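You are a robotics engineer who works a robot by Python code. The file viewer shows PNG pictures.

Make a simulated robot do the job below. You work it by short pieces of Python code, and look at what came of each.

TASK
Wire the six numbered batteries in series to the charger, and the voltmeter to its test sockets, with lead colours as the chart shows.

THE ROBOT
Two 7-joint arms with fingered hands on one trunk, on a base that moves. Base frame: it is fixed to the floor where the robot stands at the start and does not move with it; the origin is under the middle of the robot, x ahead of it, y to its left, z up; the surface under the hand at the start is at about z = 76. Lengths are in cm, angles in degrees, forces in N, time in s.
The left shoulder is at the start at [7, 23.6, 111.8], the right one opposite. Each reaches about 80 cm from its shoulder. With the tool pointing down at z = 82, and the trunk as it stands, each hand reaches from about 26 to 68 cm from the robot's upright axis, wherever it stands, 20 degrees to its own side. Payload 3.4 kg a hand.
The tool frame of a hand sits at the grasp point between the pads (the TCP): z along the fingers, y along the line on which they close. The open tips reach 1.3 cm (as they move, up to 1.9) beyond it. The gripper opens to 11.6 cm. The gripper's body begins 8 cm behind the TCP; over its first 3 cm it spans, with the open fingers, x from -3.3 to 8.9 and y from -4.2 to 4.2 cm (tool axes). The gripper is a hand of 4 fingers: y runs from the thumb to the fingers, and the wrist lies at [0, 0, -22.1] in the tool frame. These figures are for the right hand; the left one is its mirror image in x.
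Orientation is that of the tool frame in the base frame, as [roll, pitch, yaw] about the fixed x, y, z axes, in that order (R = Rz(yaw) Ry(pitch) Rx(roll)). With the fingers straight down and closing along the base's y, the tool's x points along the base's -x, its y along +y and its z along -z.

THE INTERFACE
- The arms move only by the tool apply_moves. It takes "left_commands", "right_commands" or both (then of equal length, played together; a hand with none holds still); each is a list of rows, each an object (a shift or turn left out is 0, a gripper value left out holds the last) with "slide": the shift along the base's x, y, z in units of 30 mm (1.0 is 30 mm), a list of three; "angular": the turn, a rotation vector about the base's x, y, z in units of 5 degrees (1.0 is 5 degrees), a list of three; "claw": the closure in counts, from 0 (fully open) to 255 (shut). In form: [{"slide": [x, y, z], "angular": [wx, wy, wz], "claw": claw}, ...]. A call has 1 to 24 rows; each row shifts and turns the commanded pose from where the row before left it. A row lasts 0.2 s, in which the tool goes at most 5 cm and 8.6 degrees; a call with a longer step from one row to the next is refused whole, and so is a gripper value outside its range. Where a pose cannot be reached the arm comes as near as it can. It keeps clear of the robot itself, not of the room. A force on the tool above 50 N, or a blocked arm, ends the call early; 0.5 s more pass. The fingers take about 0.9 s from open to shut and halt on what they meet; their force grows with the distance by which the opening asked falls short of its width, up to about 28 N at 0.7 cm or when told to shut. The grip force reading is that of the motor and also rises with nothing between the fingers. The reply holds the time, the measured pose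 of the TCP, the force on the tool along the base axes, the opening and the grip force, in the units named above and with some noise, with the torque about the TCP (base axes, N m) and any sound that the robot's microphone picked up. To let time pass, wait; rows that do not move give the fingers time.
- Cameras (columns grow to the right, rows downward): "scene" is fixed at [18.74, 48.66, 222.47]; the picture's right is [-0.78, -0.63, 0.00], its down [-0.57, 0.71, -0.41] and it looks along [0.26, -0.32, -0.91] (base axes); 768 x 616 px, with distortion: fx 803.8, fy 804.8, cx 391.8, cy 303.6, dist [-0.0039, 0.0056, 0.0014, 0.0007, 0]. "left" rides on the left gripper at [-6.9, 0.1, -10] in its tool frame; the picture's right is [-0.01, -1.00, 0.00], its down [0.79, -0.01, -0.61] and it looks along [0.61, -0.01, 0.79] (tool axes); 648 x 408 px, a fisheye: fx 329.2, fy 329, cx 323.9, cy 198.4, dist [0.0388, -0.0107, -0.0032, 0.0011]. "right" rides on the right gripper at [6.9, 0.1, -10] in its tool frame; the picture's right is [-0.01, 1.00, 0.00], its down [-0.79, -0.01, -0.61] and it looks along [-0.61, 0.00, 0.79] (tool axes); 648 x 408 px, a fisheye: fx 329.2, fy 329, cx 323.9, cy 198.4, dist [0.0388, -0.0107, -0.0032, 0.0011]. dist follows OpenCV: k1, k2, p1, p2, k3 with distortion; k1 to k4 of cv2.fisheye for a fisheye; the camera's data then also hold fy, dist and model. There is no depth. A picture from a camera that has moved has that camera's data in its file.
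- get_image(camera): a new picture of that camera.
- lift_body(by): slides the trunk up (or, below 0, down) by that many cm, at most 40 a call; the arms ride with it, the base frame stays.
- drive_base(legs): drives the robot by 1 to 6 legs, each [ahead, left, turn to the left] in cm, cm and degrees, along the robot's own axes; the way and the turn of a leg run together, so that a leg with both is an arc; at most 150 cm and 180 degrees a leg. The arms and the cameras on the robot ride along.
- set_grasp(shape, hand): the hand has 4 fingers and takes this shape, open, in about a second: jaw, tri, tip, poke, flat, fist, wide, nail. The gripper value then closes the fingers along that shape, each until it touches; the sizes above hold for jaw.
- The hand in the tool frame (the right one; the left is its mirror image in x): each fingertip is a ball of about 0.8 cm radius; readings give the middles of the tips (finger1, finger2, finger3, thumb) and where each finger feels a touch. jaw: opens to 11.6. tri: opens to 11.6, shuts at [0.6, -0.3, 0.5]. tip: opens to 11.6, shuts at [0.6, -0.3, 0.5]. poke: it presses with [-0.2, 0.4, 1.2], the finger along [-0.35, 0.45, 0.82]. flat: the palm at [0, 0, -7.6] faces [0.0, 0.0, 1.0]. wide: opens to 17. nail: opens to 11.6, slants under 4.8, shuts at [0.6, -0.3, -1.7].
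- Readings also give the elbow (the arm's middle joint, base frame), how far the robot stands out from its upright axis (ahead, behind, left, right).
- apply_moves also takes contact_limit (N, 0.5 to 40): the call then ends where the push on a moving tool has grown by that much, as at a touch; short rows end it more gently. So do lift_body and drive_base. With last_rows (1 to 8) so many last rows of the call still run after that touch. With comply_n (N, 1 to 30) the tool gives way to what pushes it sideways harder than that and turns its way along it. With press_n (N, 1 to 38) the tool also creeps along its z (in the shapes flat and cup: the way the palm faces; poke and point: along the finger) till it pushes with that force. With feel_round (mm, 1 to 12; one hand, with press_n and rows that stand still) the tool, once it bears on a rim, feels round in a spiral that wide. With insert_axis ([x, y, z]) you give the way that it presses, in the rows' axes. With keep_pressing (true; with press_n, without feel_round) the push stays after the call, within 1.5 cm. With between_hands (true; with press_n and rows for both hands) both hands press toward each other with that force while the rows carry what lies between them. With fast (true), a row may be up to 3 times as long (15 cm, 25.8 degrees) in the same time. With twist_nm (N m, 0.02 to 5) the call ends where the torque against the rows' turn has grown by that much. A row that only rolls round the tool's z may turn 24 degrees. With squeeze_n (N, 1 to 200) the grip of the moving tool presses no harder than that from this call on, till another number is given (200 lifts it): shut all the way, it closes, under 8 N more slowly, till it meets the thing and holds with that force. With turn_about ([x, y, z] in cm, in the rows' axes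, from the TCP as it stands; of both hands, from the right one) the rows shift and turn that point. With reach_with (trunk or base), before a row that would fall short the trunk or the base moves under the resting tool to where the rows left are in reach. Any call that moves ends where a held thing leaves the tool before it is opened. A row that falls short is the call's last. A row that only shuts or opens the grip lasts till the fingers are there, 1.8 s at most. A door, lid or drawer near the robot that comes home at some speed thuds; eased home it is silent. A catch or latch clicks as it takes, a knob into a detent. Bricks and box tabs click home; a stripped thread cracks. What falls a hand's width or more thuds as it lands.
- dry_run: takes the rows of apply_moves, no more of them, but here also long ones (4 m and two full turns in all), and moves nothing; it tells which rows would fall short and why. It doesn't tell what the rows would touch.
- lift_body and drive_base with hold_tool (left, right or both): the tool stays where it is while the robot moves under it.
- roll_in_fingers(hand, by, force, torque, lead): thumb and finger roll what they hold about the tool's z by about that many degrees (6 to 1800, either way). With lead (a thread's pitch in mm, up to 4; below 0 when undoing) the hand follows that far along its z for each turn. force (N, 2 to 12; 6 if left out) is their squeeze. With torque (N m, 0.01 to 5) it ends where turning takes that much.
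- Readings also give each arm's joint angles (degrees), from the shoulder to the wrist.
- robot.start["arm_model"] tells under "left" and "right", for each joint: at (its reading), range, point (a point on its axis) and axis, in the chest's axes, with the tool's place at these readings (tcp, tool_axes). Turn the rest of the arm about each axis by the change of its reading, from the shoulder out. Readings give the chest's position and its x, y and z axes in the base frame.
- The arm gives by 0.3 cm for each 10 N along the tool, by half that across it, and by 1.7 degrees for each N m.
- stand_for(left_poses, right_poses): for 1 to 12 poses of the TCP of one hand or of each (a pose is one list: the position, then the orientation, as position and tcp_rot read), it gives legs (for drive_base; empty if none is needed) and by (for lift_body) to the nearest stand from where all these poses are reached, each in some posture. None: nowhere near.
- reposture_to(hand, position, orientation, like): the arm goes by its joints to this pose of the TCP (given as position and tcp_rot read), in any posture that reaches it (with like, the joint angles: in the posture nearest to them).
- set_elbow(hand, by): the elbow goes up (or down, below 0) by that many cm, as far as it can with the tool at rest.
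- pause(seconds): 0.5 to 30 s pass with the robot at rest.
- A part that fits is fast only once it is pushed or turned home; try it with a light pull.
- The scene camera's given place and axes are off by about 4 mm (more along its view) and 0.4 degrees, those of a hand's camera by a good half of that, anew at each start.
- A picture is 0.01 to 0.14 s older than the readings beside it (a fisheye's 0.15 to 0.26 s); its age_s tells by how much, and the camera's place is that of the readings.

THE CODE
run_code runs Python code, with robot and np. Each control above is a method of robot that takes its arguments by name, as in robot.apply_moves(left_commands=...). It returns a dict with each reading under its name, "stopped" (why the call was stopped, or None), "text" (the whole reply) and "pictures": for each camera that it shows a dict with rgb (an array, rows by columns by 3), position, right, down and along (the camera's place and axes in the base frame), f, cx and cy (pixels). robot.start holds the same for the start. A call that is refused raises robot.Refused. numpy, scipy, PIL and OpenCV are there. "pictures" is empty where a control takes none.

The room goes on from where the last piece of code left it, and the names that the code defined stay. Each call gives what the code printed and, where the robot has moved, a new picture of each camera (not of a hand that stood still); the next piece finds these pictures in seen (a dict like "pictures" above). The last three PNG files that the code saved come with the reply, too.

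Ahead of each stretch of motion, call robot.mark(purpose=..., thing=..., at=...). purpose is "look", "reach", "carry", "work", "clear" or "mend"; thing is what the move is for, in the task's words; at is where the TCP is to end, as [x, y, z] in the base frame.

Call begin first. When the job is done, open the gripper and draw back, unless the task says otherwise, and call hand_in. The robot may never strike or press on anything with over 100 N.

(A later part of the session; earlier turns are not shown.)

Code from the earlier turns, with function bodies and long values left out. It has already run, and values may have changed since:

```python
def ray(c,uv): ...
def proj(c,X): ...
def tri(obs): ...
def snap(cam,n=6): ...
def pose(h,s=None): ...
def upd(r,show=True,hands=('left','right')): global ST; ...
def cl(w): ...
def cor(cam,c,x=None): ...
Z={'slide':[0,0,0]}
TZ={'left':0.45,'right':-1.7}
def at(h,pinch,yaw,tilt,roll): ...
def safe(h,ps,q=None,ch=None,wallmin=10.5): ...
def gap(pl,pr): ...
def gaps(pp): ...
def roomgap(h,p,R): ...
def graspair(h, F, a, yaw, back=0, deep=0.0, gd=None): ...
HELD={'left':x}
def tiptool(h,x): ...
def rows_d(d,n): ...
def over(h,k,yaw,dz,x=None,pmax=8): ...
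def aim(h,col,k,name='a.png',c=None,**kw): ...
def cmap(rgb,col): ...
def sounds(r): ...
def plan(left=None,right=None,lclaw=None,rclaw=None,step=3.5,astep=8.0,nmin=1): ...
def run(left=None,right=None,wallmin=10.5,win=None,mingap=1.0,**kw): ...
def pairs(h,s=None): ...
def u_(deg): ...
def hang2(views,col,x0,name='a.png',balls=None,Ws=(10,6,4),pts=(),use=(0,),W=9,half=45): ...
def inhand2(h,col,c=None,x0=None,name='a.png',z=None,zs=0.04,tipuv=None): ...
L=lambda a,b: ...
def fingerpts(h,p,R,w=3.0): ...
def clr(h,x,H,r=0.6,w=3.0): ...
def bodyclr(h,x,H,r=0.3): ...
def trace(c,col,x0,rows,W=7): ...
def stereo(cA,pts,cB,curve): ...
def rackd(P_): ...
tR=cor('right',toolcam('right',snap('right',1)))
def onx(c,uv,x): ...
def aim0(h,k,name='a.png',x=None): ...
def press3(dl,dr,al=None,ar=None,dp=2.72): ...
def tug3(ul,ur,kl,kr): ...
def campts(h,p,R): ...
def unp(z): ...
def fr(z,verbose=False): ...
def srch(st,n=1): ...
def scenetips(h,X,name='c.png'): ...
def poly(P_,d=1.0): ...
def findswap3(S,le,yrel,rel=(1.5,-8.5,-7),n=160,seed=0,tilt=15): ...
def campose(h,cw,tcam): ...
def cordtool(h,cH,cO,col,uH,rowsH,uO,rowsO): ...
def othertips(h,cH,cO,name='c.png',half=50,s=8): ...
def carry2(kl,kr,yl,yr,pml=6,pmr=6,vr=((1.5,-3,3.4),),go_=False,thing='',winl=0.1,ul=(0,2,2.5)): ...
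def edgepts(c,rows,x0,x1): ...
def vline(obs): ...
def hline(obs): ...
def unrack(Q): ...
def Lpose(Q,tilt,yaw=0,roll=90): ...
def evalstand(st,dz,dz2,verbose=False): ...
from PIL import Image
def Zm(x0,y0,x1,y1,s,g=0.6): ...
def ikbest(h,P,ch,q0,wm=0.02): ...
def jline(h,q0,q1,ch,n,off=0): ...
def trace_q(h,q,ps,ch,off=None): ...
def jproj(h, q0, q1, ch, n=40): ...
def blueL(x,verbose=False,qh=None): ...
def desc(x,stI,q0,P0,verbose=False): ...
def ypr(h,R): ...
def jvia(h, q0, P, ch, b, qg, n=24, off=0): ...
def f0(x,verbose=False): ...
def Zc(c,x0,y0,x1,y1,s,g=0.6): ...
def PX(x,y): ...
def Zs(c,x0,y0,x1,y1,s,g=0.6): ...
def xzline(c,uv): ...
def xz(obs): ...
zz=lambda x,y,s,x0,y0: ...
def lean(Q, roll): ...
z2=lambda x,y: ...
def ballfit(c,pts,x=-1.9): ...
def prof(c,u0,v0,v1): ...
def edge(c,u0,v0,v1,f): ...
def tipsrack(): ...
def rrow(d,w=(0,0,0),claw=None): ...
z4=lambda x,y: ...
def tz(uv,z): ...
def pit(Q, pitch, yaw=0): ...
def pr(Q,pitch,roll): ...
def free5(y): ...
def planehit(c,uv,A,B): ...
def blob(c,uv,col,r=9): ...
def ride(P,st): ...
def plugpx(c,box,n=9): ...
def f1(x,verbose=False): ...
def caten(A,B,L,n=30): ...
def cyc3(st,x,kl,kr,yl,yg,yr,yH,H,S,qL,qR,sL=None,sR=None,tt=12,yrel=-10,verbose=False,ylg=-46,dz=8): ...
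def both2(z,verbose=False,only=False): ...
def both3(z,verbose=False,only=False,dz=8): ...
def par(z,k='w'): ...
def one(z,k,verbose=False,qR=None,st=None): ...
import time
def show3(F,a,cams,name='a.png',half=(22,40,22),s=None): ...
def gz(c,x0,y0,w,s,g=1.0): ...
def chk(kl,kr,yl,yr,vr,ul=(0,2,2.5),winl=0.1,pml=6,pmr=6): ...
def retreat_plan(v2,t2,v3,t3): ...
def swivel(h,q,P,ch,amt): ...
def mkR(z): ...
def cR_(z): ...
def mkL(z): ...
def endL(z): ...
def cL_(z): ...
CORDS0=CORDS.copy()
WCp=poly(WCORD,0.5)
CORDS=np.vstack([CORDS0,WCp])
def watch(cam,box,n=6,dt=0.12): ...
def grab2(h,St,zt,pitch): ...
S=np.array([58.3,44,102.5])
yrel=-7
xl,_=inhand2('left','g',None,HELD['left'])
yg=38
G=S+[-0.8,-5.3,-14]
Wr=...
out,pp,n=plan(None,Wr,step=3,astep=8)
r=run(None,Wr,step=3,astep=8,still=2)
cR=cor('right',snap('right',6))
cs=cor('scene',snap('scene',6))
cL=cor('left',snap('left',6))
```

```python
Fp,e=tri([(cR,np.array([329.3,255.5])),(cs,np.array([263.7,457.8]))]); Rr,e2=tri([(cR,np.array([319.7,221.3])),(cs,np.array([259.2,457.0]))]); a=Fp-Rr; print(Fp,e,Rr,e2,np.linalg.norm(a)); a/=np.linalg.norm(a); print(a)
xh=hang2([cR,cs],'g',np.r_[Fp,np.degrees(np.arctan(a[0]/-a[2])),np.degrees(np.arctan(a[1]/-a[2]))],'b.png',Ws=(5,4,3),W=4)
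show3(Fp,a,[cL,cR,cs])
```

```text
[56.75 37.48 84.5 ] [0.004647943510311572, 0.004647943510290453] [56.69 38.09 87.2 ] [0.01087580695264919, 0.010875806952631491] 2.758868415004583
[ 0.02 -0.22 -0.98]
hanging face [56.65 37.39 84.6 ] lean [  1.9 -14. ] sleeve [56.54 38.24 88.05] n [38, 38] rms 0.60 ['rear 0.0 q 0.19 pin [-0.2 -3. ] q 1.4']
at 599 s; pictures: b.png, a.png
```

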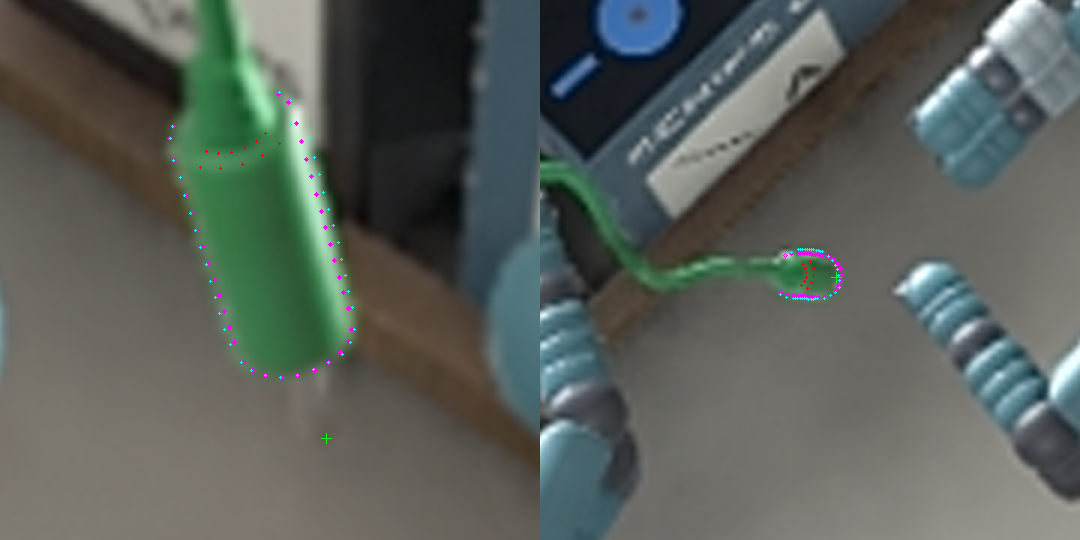

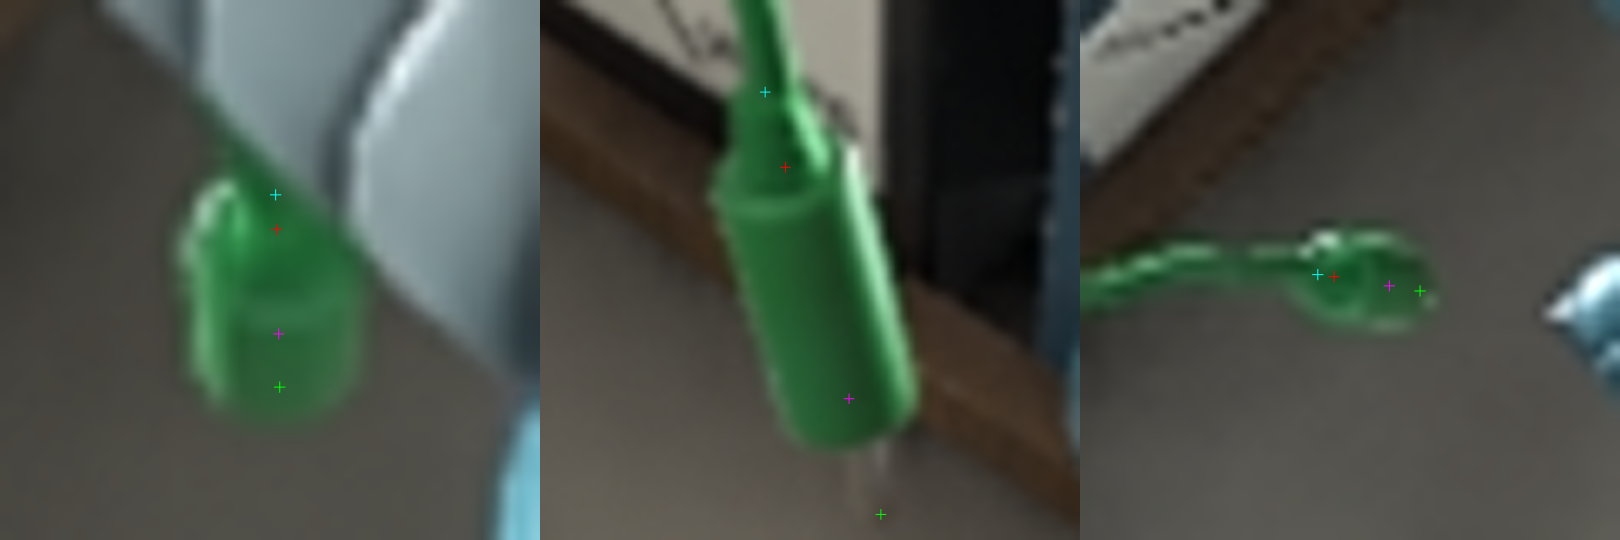

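```python
Sl=Rr-a*0.8; a=np.array([0.015,-0.25,-0.968]); a/=np.linalg.norm(a); F=Sl+a*3.55
Wr=[graspair('right',F,a,yg,back=3.0),graspair('right',F,a,yg,back=0.0)]
out,pp,n=plan(None,Wr,step=1.6,astep=5); print(gaps(pp).round(1),[round(roomgap('right',*x),1) for x in pp['right']],[clr('right',x,CORDS,0.5,w=2.2) for x in pp['right']])
robot.mark(purpose='reach',thing='green lead, plug 1',at=Wr[-1][0].round(1).tolist())
r=run(None,Wr,step=1.6,astep=5,rclaw=lambda s:cl(3.0-0.9*min(1,s*1.5)),still=2)
time.sleep(2.0)
cR=cor('right',snap('right',6)); cs=cor('scene',snap('scene',6)); cL=cor('left',snap('left',6))
show3(F,a,[cL,cR,cs],half=(30,50,22)); p_,R_=campose('right',cR,tR)
Image.fromarray(np.hstack([gz(cL,370,275,45,18),gz(cR,280,240,90,9)])).save('b.png')
```

```text
[8.9 9.  9.3 9.8 8.8 7.9] [8.5, 7.9, 7.3, 6.7, 5.6, 4.6] [9.1, 8.7, 8.4, 8.1, 7.4, 6.9]
 right q [ 33  41 -65  91  10   8 115] elb [ 14.  14. 102.] elb zmin 102 wall(elb,wrist) 52.0 65.3 wrist zmin 93 margin 45 err 0.0 dq 3
 rows 5 hand gap 7.9
t 600.9 stopped: None
  right p [57.68, 39.95, 89.37] rot [123.8, -75.7, 93.2] F [0.2, -0.2, 1.0] T [0.01, -0.01, 0.03] w 2.02 gf 0.0
     q [31.7, 40.7, -64.1, 91.4, 10.2, 8.4, 114.3] elb [14.04, 13.77, 102.2] tips [[1.89, 1.77, -1.69], [-1.93, 1.76, -1.79], [-1.89, -1.81, -1.82], [1.97, -1.77, -1.78]]
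    left_mean force: [-0.45, -0.25, -0.01]
    left_touch: [-, [1.92, 0.21, 0.52], [1.99, -0.52, 0.47], -]
    right_mean force: [0.19, 0.31, -0.34]
    right joints allow a turn about the tool's z of: [100.0, -350.0]
    stands out: [58.3, 26.3, 49.5, 47.0]
    chest position: [5.24, 56.98, 120.46]
at 601 s; pictures: scene, right, a.png, b.png
```

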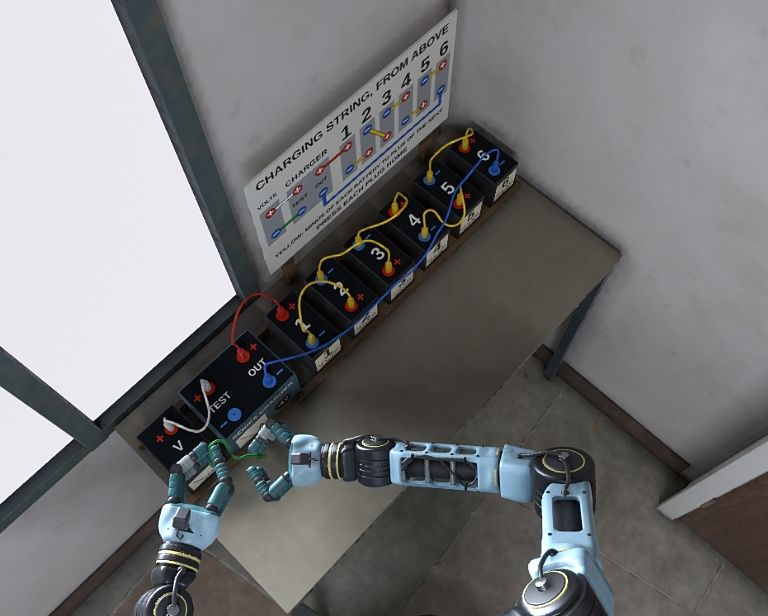

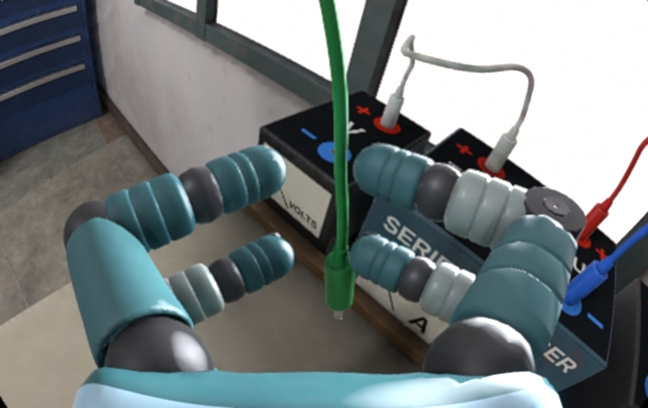

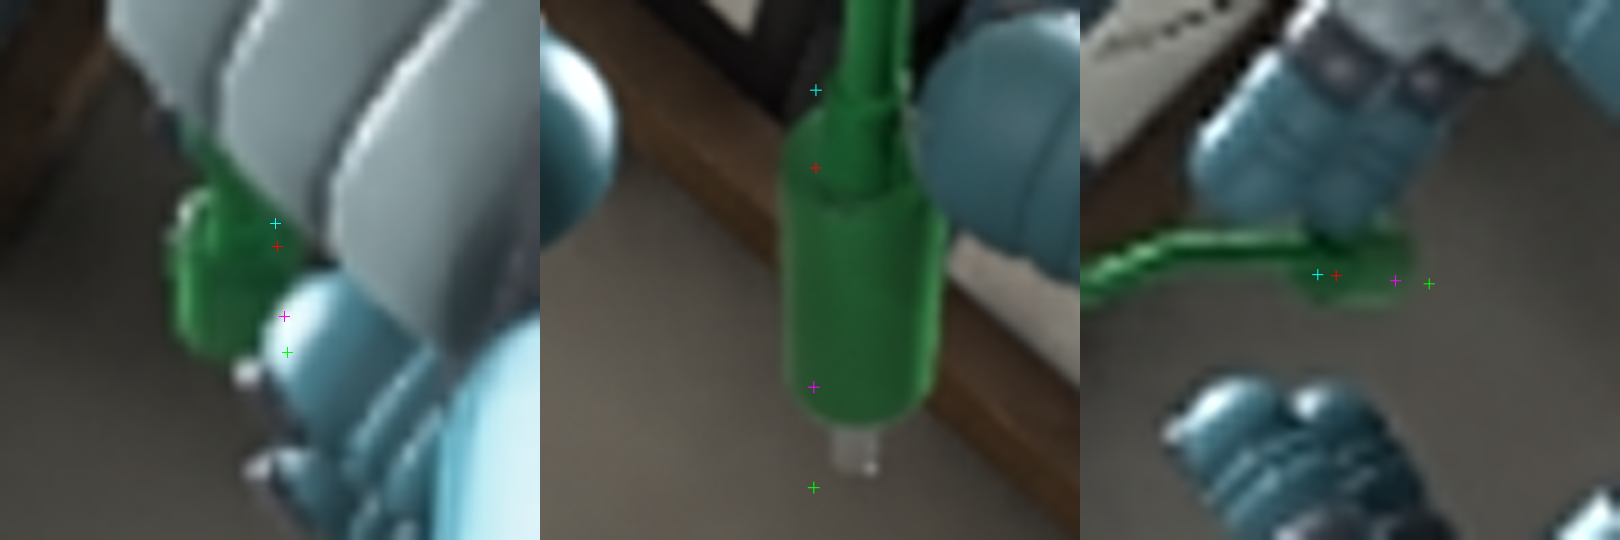

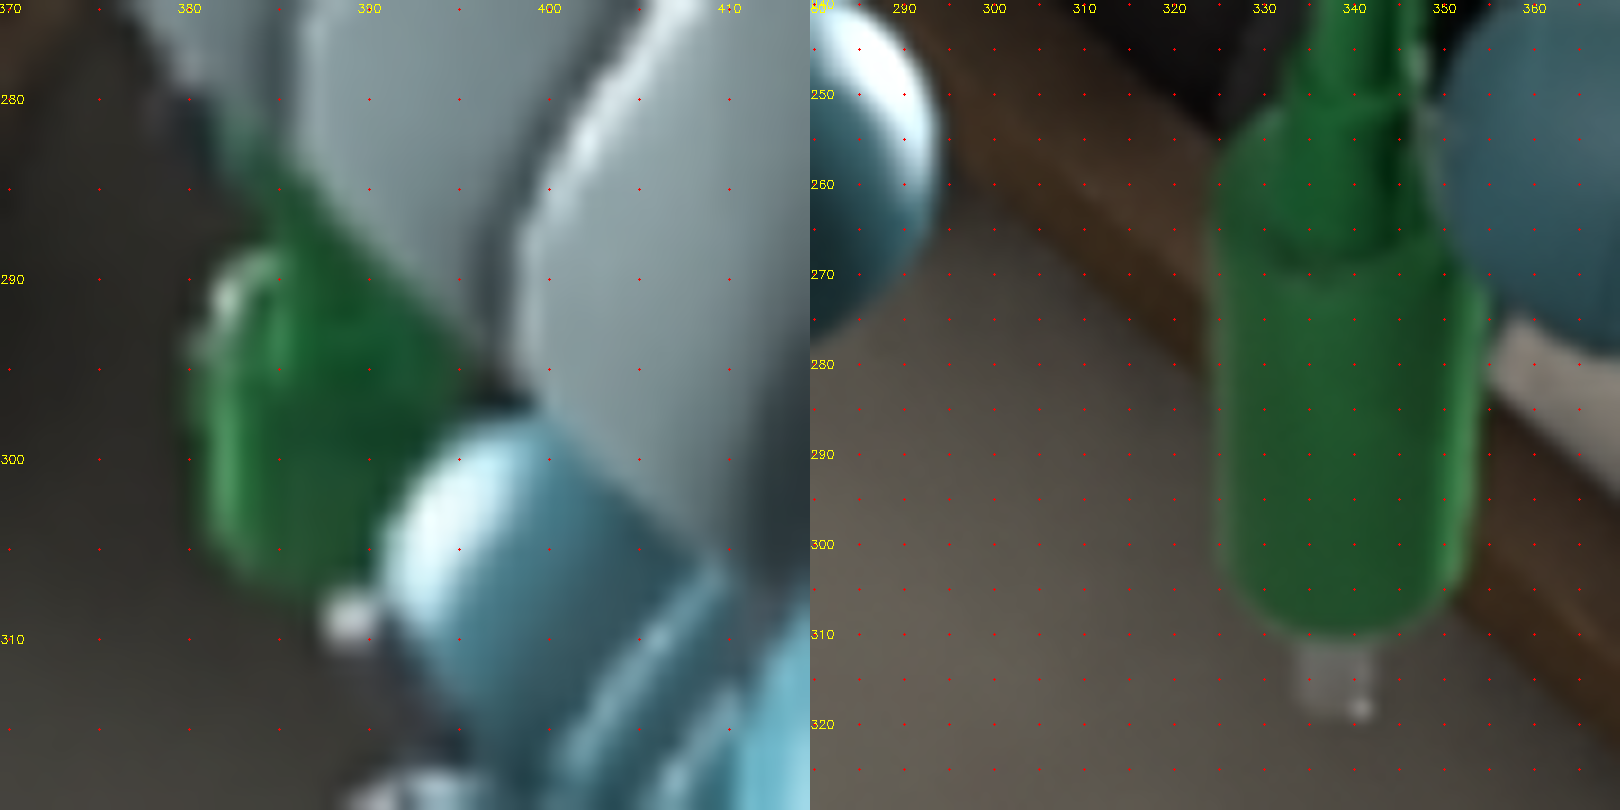

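```python
X,e=tri([(cR,np.array([339.4,262.3])),(cL,np.array([387.6,294.3]))]); print(X,e,'tool',R_.T@(X-p_))
Xf,e=tri([(cR,np.array([339.2,299.8])),(cL,np.array([387.8,301.6]))]); print(Xf,e,'tool',R_.T@(Xf-p_),np.linalg.norm(X-Xf))
uS=proj(cs,F-a*2.75)+np.array([-8,-14])/12; X2,e=tri([(cR,np.array([339.4,262.3])),(cs,uS)]); print(X2,e,'tool',R_.T@(X2-p_))
print('width',1.2*332/np.linalg.norm(X-cR['position']))
othertips('right',cR,cL,'c.png',half=45,s=9); scenetips('right',X,'b.png')
M=cmap(cR['rgb'],'g')
for row in (240,225,200,170,140,110):
    w=np.clip(M[row-1:row+2,322:356].mean(0),0,None); print(row,round(w.sum()/np.percentile(w,88),1),round((w*np.arange(322,356)).sum()/w.sum(),1))
```

```text
[57.18 37.93 86.8 ] [0.04500921213588937, 0.04500921213588493] tool [-2.94  0.74 -1.12]
[57.31 37.25 84.17] [0.04447439031781857, 0.044474390317805416] tool [-5.66  0.81 -1.05] 2.7204686502061994
[57.   37.92 87.04] [0.0770538481963624, 0.07705384819634618] tool [-2.71  0.69 -1.3 ]
width 29.839809364781775
240 13.0 341.7
225 12.2 341.6
200 13.7 342.0
170 13.5 339.9
140 14.1 340.7
110 14.4 340.0
at 601 s; pictures: c.png, b.png
```

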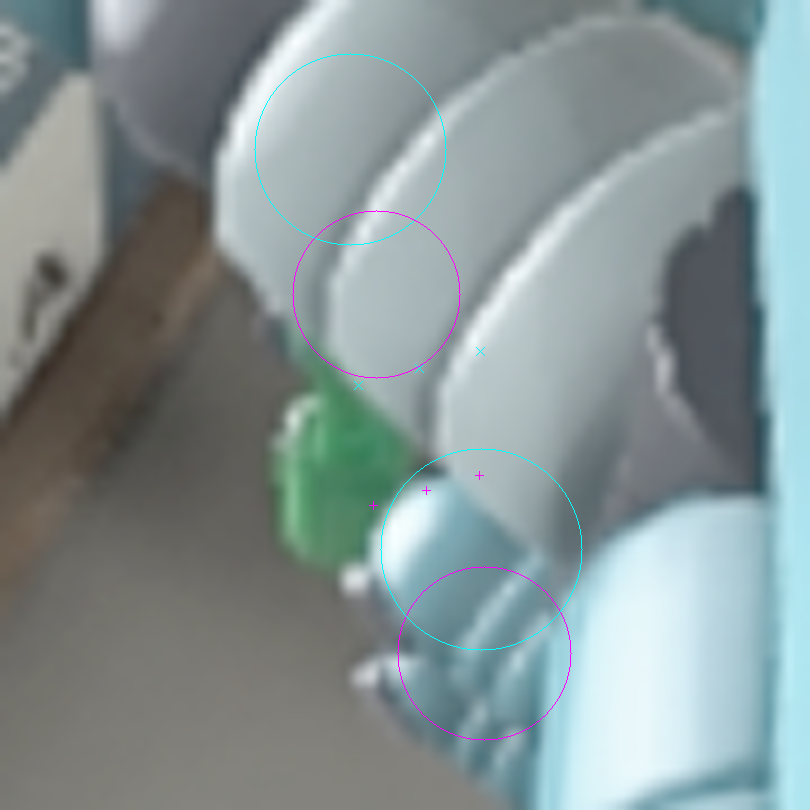

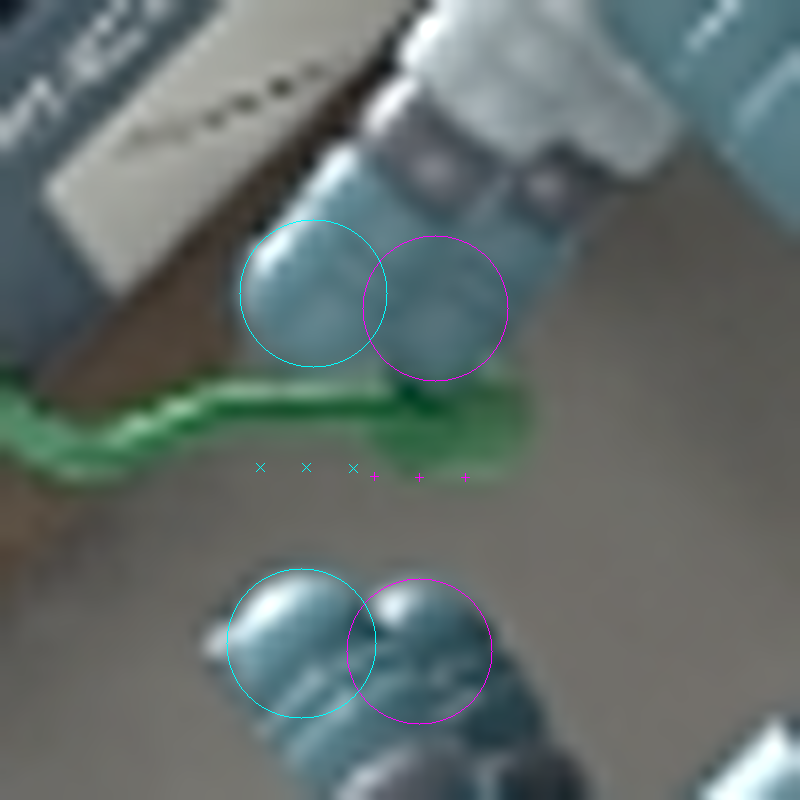

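```python
a_=trace(cR,'g',341,list(range(240,3,-6)))
Image.fromarray(np.hstack([gz(cL,365,175,60,9,0.8)]+[gz(cR,326,y0,30,18,0.8)[:,:] for y0 in (215,155)])).save('a.png')
b_=trace(cL,'g',386,[200,206,212,218],5); print(b_)
P3=stereo(cL,b_,cR,a_); print(np.c_[(P3[:,:3]-p_)@R_,P3[:,3]].round(2))
for uv in b_[[0,-1]]:
    d=R_.T@ray(cL,uv); o=R_.T@(cL['position']-p_); print([(o+d*t).round(1).tolist() for t in (14,16,18,20,22)])
print(a_[::4].round(1).tolist())
```

```text
[[383.4  200.  ]
 [383.09 206.  ]
 [383.88 212.  ]
 [386.67 218.  ]]
[[ 7.32  1.7  -2.11  1.65]
 [ 7.21  1.57 -1.99  1.48]
 [ 7.09  1.43 -1.94  1.31]
 [ 6.98  1.27 -2.    1.11]]
[[12.9, 0.2, -1.5], [11.2, 1.3, -1.7], [9.5, 2.3, -1.9], [7.8, 3.3, -2.1], [6.1, 4.4, -2.3]]
[[12.5, -0.4, -1.5], [10.7, 0.5, -1.6], [9.0, 1.5, -1.8], [7.2, 2.4, -2.0], [5.5, 3.3, -2.2]]
[[341.1, 240.0], [341.6, 216.0], [341.3, 192.0], [338.9, 168.0], [339.3, 144.0], [339.0, 120.0], [338.7, 96.0], [337.3, 72.0], [334.2, 48.0], [330.6, 24.0]]
at 601 s; pictures: a.png
```

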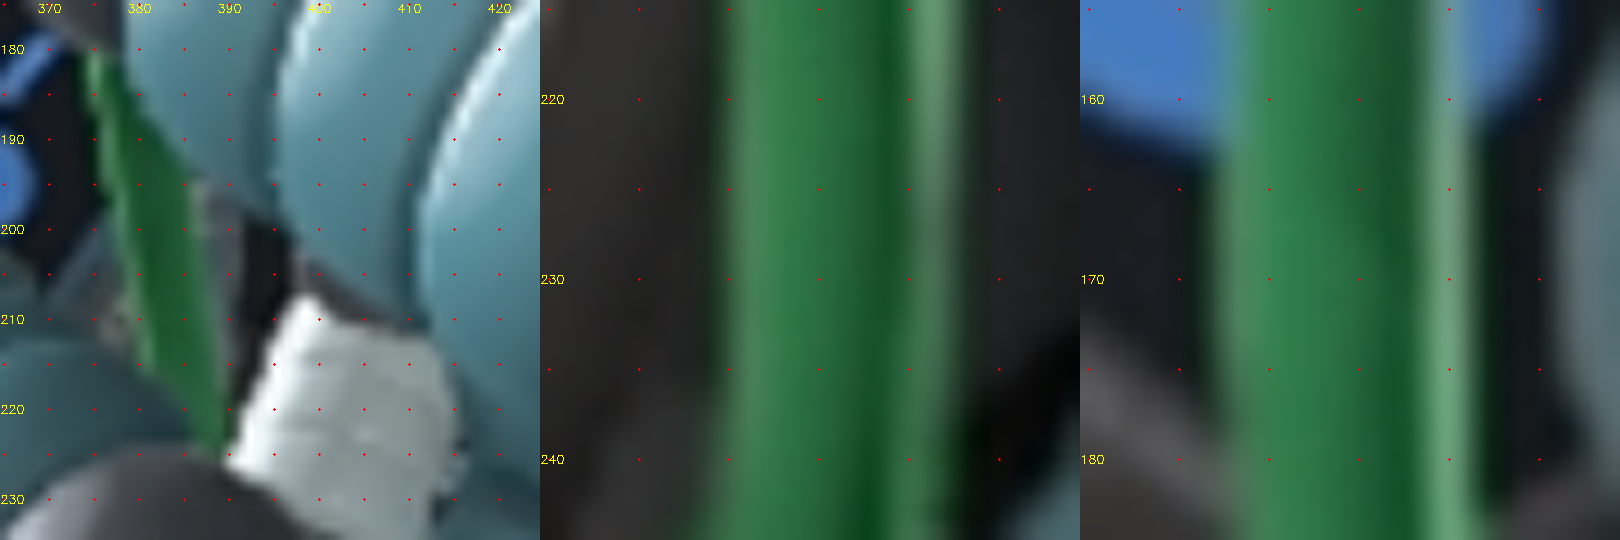

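```python
r=grab2('right',[-1.98,0.70,-1.28],-1.72,6)
xr,_=inhand2('right','g',None,[3.5,0,-1.7,0,0]); HELD['right']=xr
print(r['left_gripper_force'],r['right_gripper_force'])
```

```text
moved [ 0.93 -0.24 -0.2 ] (1.84, 1.71) [None, [-1.87, 0.39, -1.9], [-1.97, -0.22, -1.73], None] [[1.82, 0.87, -1.67], [-1.89, 0.9, -1.62], [-1.89, -0.94, -1.7], [1.94, -0.84, -1.65]] [] [ 39.3  42.  -70.9  92.7  11.8   1.2 118.1]
right in hand: d 3.45 y 0.05 z -1.81 yaw -0.4 pitch 4.9 tip [-6.93  0.02 -1.39] n 31 rms 0.20 bias 0.71 rear shift 0.8 q 0.12 pin off [ 0.25 -4.  ] q 1.6
7.2 14.6
at 603 s; pictures: scene, right
```

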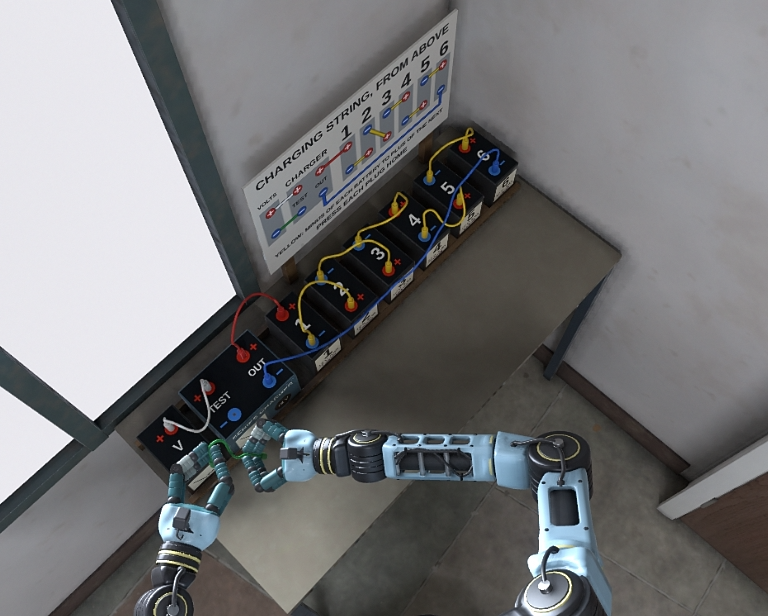

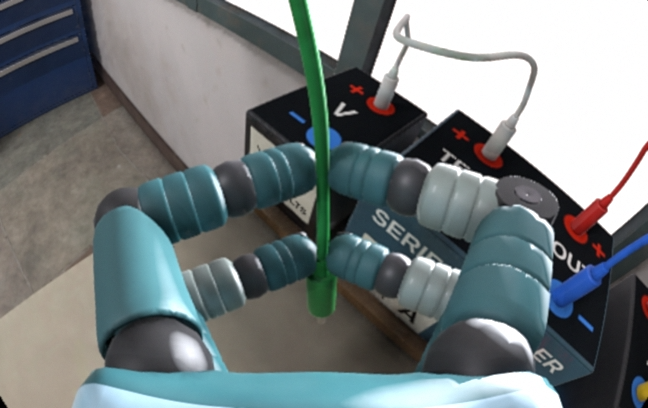

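```python
def chk2(yl,yr,vr,ul,winl=0.1,pml=6,pmr=6):
    pp=chk('V-','T-',yl,yr,vr,ul,winl,pml,pmr)
    print('left-white',[clr('left',x,WCp,0.22,w=0.2) for x in pp['left']]); print('right-white',[clr('right',x,WCp,0.22,w=0.2) for x in pp['right']])
    for h in pp: print(h,'plug-white',[round(min(np.linalg.norm(WCp-(x[0]+x[1]@tiptool(h,HELD[h])+[0,0,t]),axis=1).min() for t in (0,1.5,3,4.5)),1) for x in pp[h]])
    carry2('V-','T-',yl,yr,pml=pml,pmr=pmr,vr=vr,ul=ul,winl=winl)
chk2(-59,4,((0.5,-2.2,4.8),(4,-3.6,6.5)),(0,2,2.5))
```

```text
fing [6.3, 5.9, 5.8, 4.9, 3.5, 2.9, 2.3, 1.9, 0.7, 0.9]
body [6.3, 6.1, 6.0, 5.1, 3.7, 3.1, 2.5, 1.7, 0.5, 0.8]
gap [6.9 6.9 5.2 4.8 4.6 4.1 3.2 2.3 2.  1.7]
room [4.1, 5.5, 6.8, 7.1, 7.2, 6.9, 6.6, 6.4, 6.2, 4.3] [16.2, 14.8, 13.4, 12.0, 10.6, 9.0, 7.4, 5.9, 4.3, 2.4]
pressed 0.2 -0.0 -0.0
left-white [11.4, 10.1, 8.9, 8.0, 6.5, 4.9, 3.3, 2.1, 1.4, 1.2]
right-white [6.9, 7.0, 7.4, 7.0, 5.7, 4.6, 3.5, 2.4, 1.0, 1.2]
left plug-white [np.float64(9.6), np.float64(8.4), np.float64(7.4), np.float64(6.6), np.float64(5.7), np.float64(4.8), np.float64(3.9), np.float64(3.0), np.float64(2.6), np.float64(3.9)]
right plug-white [np.float64(10.9), np.float64(10.1), np.float64(9.7), np.float64(8.8), np.float64(7.5), np.float64(6.5), np.float64(5.4), np.float64(4.3), np.float64(3.4), np.float64(3.9)]
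9 gap [6.9 6.9 5.2 4.8 4.6 4.1 3.2 2.3 2.  1.7] 
slack [15.4 13.1 11.6 11.1 10.7 10.1  9.7  9.4  9.4  9.4] 
held [6.5 5.6 6.4 7.1 6.7 6.1 5.6 4.6 4.  3.8] 
tips [6.4, 6.2, 6.1, 5.2, 4.1, 3.3, 2.8, 2.6, 2.4, 0.6] [13.0, 11.4, 9.9, 8.4, 6.8, 5.1, 3.6, 2.0, 0.5, 0.0]
cords [0.9, 0.7] fingers to rack [np.float64(0.1), np.float64(2.2)]
 left q [  61   36  -99   78  -99  -27 -100] elb [ 41.  86. 108.] elb zmin 108 wall(elb,wrist) 129.6 107.4 wrist zmin 93 margin 20 err 0.0 dq 8
 right q [ 16   5 -26  83 -18 -13 119] elb [15. 29. 95.] elb zmin 95 wall(elb,wrist) 53.8 70.5 wrist zmin 94 margin 28 err 0.0 dq 9
at 603 s; pictures: none, as the robot has not moved
```

```python
for yr_ in (-1,1,3):
    for pm in (2,4,6):
        e=over('right','T-',yr_,0.6,pmax=pm); eL=over('left','V-',-59,0.6,pmax=6)
        print(yr_,pm,'blue',[clr('right',(e[0]-[0,0,dz],e[1]),CORDS0,0.5,w=w) for dz,w in ((0,0.2),(2.3,0.2),(2.3,1.5))],bodyclr('right',(e[0]-[0,0,2.3],e[1]),CORDS0),'white',[clr('right',(e[0]-[0,0,dz],e[1]),WCp,0.22,w=w) for dz,w in ((0,0.2),(2.3,0.2),(2.3,1.5))],'gap %.1f'%gap(eL,e))
A,ra=fingerpts('right',e[0]-[0,0,2.3],e[1],0.2); D=np.linalg.norm(A[:,None]-CORDS0[None],axis=2)-ra[:,None]; i,j=np.unravel_index(D.argmin(),D.shape); print(A[i],CORDS0[j])
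print(CORDS0[np.linalg.norm(CORDS0-[64,26,90],axis=1)<8].round(1))
```

```text
-1 2 blue [1.4, 1.3, 1.3] 1.5 white [0.8, 0.1, -0.0] gap 1.2
-1 4 blue [1.4, 1.3, 1.3] 1.5 white [0.8, 0.1, -0.0] gap 1.2
-1 6 blue [1.4, 1.3, 1.3] 1.5 white [0.8, 0.1, -0.0] gap 1.2
1 2 blue [1.2, 1.1, 1.1] 1.3 white [1.0, 0.3, 0.1] gap 1.4
1 4 blue [1.2, 1.1, 1.1] 1.3 white [1.0, 0.3, 0.1] gap 1.4
1 6 blue [1.2, 1.1, 1.1] 1.3 white [1.0, 0.3, 0.1] gap 1.4
3 2 blue [1.0, 0.9, 0.9] 1.1 white [1.1, 0.4, 0.2] gap 1.6
3 4 blue [1.0, 0.9, 0.9] 1.1 white [1.1, 0.4, 0.2] gap 1.6
3 6 blue [1.0, 0.9, 0.9] 1.1 white [1.1, 0.4, 0.2] gap 1.6
[63.52 28.77 89.62] [65.1  26.64 89.3 ]
[[65.1 26.7 86. ]
 [65.1 26.7 87.1]
 [65.1 26.7 88.2]
 [65.1 26.6 89.3]
 [65.1 26.6 90.4]
 [65.1 26.6 91.5]
 [65.1 26.6 91.5]
 [65.  26.1 92.4]
 [65.  25.7 93.4]
 [64.9 25.2 94.3]
 [64.9 25.2 94.3]
 [64.7 24.1 94.4]
 [64.5 23.1 94.5]
 [64.3 22.  94.6]
 [64.3 22.  94.6]
 [64.1 21.  93.9]
 [63.9 20.  93.3]
 [63.7 19.  92.6]]
at 603 s; pictures: none, as the robot has not moved
```

```python
r=carry2('V-','T-',-59,4,vr=((0.5,-2.2,4.8),(4,-3.4,6.3)),go_=True,thing='green lead to voltmeter - and TEST -',winl=0.1,ul=(-0.3,2.3,2.0))
print(pairs('left'),pairs('right'),sounds(r))
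dl,al=aim('left','g','V-','a.png'); dr,ar=aim('right','g','T-','b.png')
```

```text
9 gap [6.9 6.8 5.2 4.8 4.7 4.2 3.1 2.3 2.  1.7] 
slack [15.4 13.1 11.5 11.  10.7 10.1  9.7  9.4  9.4  9.4] 
held [6.5 5.6 6.4 6.9 6.5 5.9 5.4 4.5 4.  3.8] 
tips [6.4, 6.2, 6.1, 5.2, 4.0, 3.2, 2.7, 2.5, 2.4, 0.6] [13.0, 11.4, 9.8, 8.2, 6.6, 5.0, 3.4, 2.0, 0.5, 0.0]
cords [0.9, 0.7] fingers to rack [np.float64(0.1), np.float64(2.2)]
 left q [  61   36  -99   78  -98  -27 -100] elb [ 41.  86. 109.] elb zmin 109 wall(elb,wrist) 129.6 107.4 wrist zmin 93 margin 20 err 0.0 dq 8
 right q [ 16   5 -26  83 -18 -13 119] elb [15. 29. 95.] elb zmin 95 wall(elb,wrist) 53.8 70.5 wrist zmin 94 margin 28 err 0.0 dq 9
 rows 9 hand gap 1.7
t 605.4 stopped: None
  left p [66.91, 44.9, 91.17] rot [-173.0, 86.9, 128.0] F [0.1, 0.3, -0.4] T [0.0, 0.03, 0.0] w 0.02 gf 7.0
     q [61.9, 35.4, -100.5, 77.3, -97.7, -27.7, -99.5] elb [41.46, 85.82, 108.76] tips [[-1.89, 0.93, 0.57], [1.93, 0.76, 0.51], [1.88, -1.11, 0.47], [-1.82, -0.83, 0.57]]
  right p [67.82, 35.43, 93.33] rot [172.0, -85.1, 12.3] F [-0.5, -1.1, 0.6] T [-0.01, 0.0, 0.01] w 0.01 gf 14.9
     q [17.2, 5.2, -27.0, 82.6, -21.1, -12.5, 122.6] elb [15.61, 28.46, 95.17] tips [[1.82, 0.87, -1.67], [-1.89, 0.9, -1.62], [-1.89, -0.8, -1.74], [1.94, -0.84, -1.65]]
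    left_mean force: [0.31, -0.01, -0.19]
    left_touch: [-, [1.99, 0.25, 0.54], [2.0, -0.51, 0.5], -]
    right_mean force: [0.16, -0.65, -0.3]
    right_touch: [-, [-1.85, 0.31, -1.8], [-2.01, -0.31, -1.87], -]
    left joints allow a turn about the tool's z of: [110.0, -270.0]
    right joints allow a turn about the tool's z of: [100.0, -360.0]
    stands out: [66.2, 26.3, 44.3, 31.2]
    chest position: [5.45, 57.16, 120.56]
(1.87, 1.76) (1.7, 1.71) []
left in hand: d 3.32 y -0.24 z 0.52 yaw -0.1 pitch 1.7 tip [ 6.81 -0.25  0.67] n 29 rms 0.26 bias 0.25 rear shift -2.0 q 0.24 pin off [ 0.25 -0.5 ] q 1.5
tip [66.64 44.59 84.42] axis [-0.02  0.02 -1.  ] socket seen (array([66.3 , 44.59, 84.  ]), 1.19, 0.94) map [66.51 44.33 84.  ] => socket-tip [-0.34  0.   -0.42]
right in hand: d 3.50 y 0.04 z -1.84 yaw -0.5 pitch 3.4 tip [-6.99 -0.01 -1.53] n 31 rms 0.26 bias 0.54 rear shift 1.0 q 0.42 pin off [-1.5  -1.75] q 1.3
tip [65.64 35.15 86.31] axis [-0.03 -0.01 -1.  ] socket seen (array([65.54, 35.08, 86.01]), 1.2, 0.83) map [65.77 35.05 86.01] => socket-tip [-0.09 -0.07 -0.29]
at 605 s; pictures: scene, right, left, a.png, b.png
```

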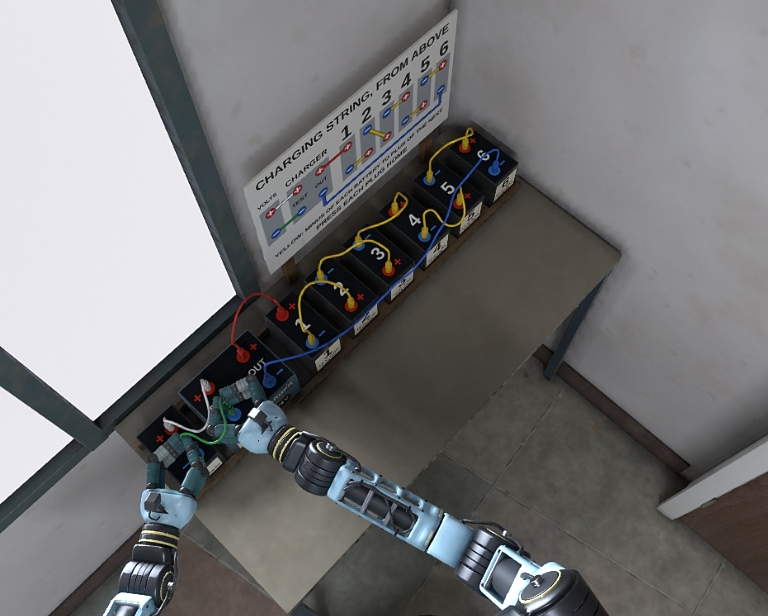

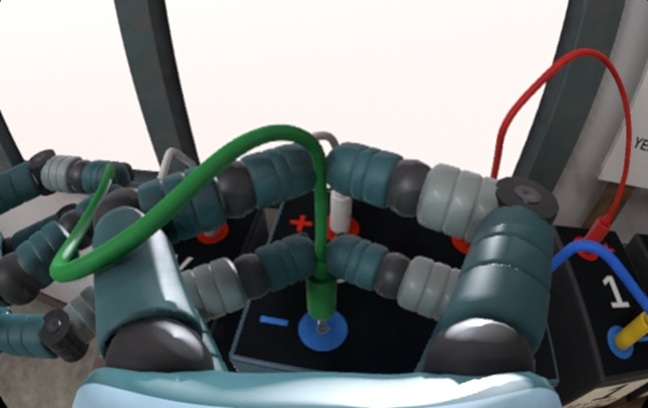

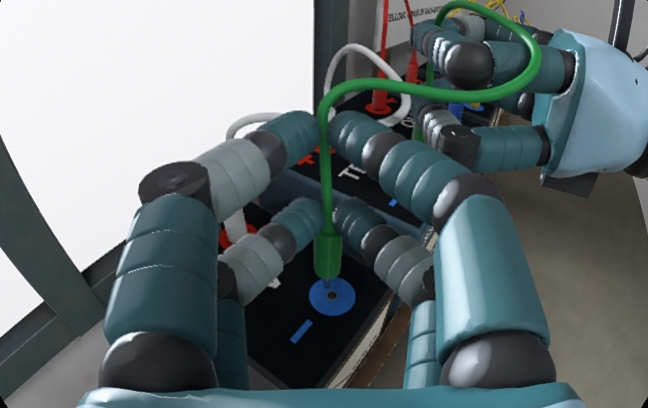

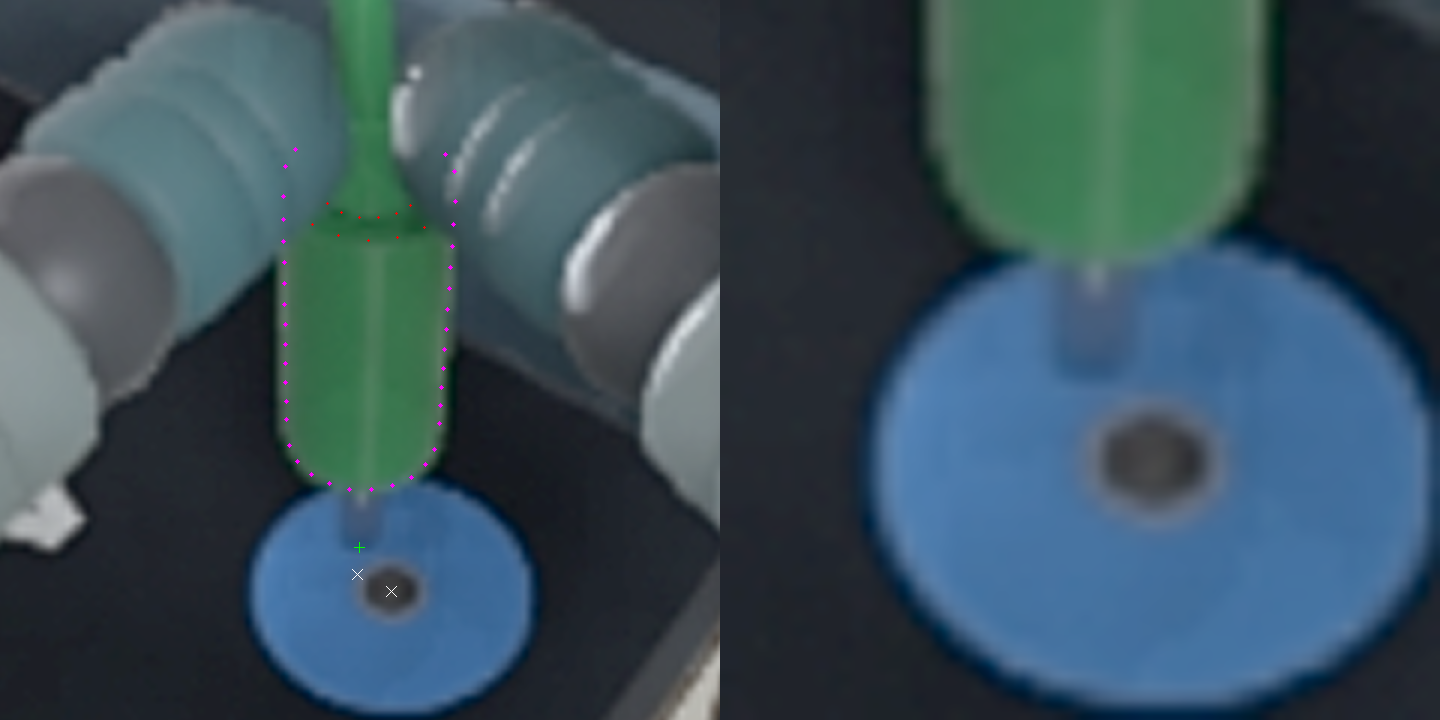

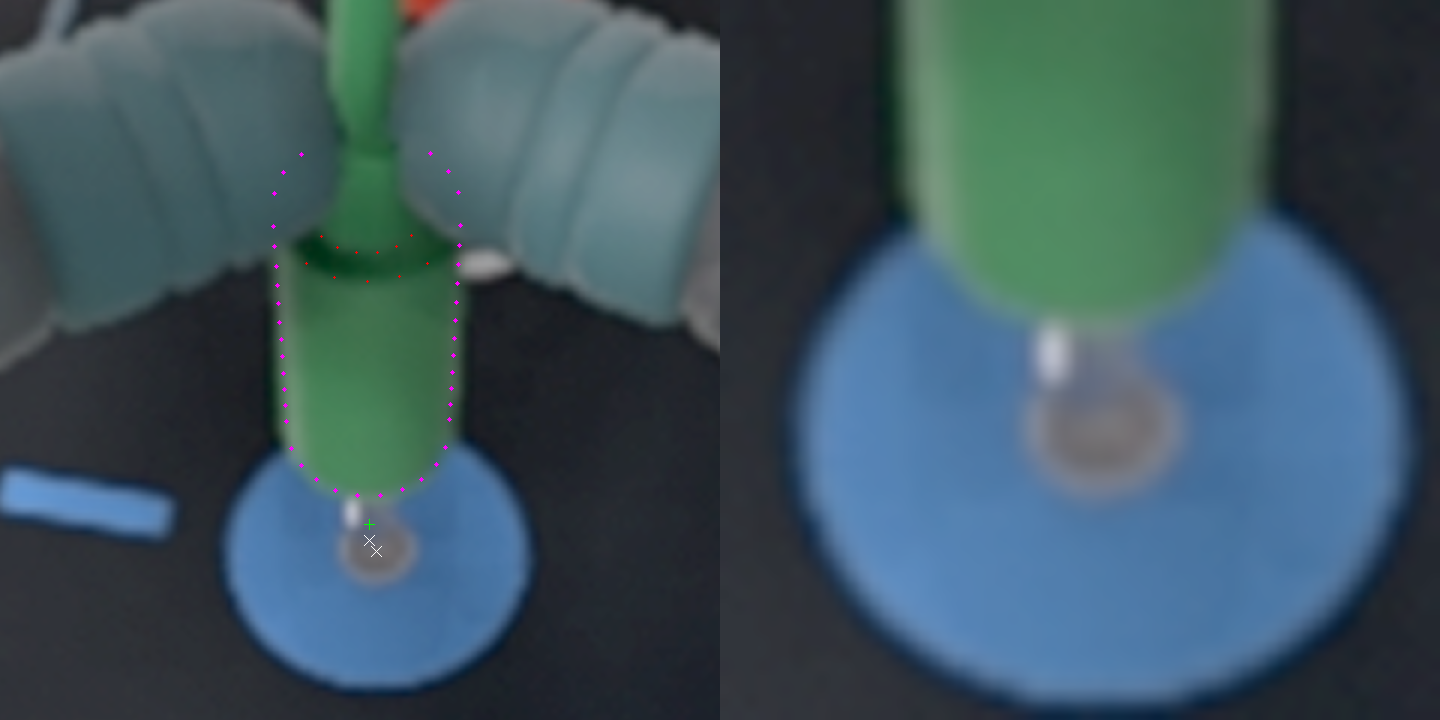

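```python
zl=pose('left')[1][:,2]; dl2=dl-zl*0.09
robot.mark(purpose='work',thing='press the green plugs home in voltmeter - and TEST -',at=(pose('left')[0]+[dl2[0],dl2[1],-2.3]).round(1).tolist())
r=upd(robot.apply_moves(left_commands=rows_d([dl2[0],dl2[1],-0.1],1)+[Z],right_commands=rows_d([dr[0],dr[1],-0.05],1)+[Z]),False)
print(r['left_position'],r['right_position'],r['left_ft_force'],r['right_ft_force'])
dl,al=aim('left','g','V-','a.png'); dr,ar=aim('right','g','T-','b.png')
```

```text
[66.6, 44.9, 91.26] [67.79, 35.4, 93.29] [-0.9, 0.0, 0.4] [0.0, -0.5, 0.4]
left in hand: d 3.24 y -0.24 z 0.45 yaw -0.2 pitch 2.2 tip [ 6.74 -0.26  0.64] n 29 rms 0.26 bias 0.15 rear shift -2.8 q 0.24 pin off [ 0.25 -0.25] q 1.5
tip [66.44 44.57 84.47] axis [-0.01  0.01 -1.  ] socket seen (array([66.31, 44.42, 84.  ]), 1.19, 0.86) map [66.51 44.33 84.  ] => socket-tip [-0.13 -0.15 -0.47]
right in hand: d 3.57 y 0.05 z -1.79 yaw -0.7 pitch 3.6 tip [-7.06 -0.02 -1.47] n 31 rms 0.29 bias 0.64 rear shift 1.6 q 0.43 pin off [-0.5 -0.5] q 1.3
tip [65.66 35.13 86.3 ] axis [-0.02 -0.   -1.  ] socket seen (array([65.61, 35.03, 86.01]), 1.21, 0.83) map [65.77 35.05 86.01] => socket-tip [-0.05 -0.1  -0.29]
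at 606 s; pictures: scene, left, a.png, b.png
```

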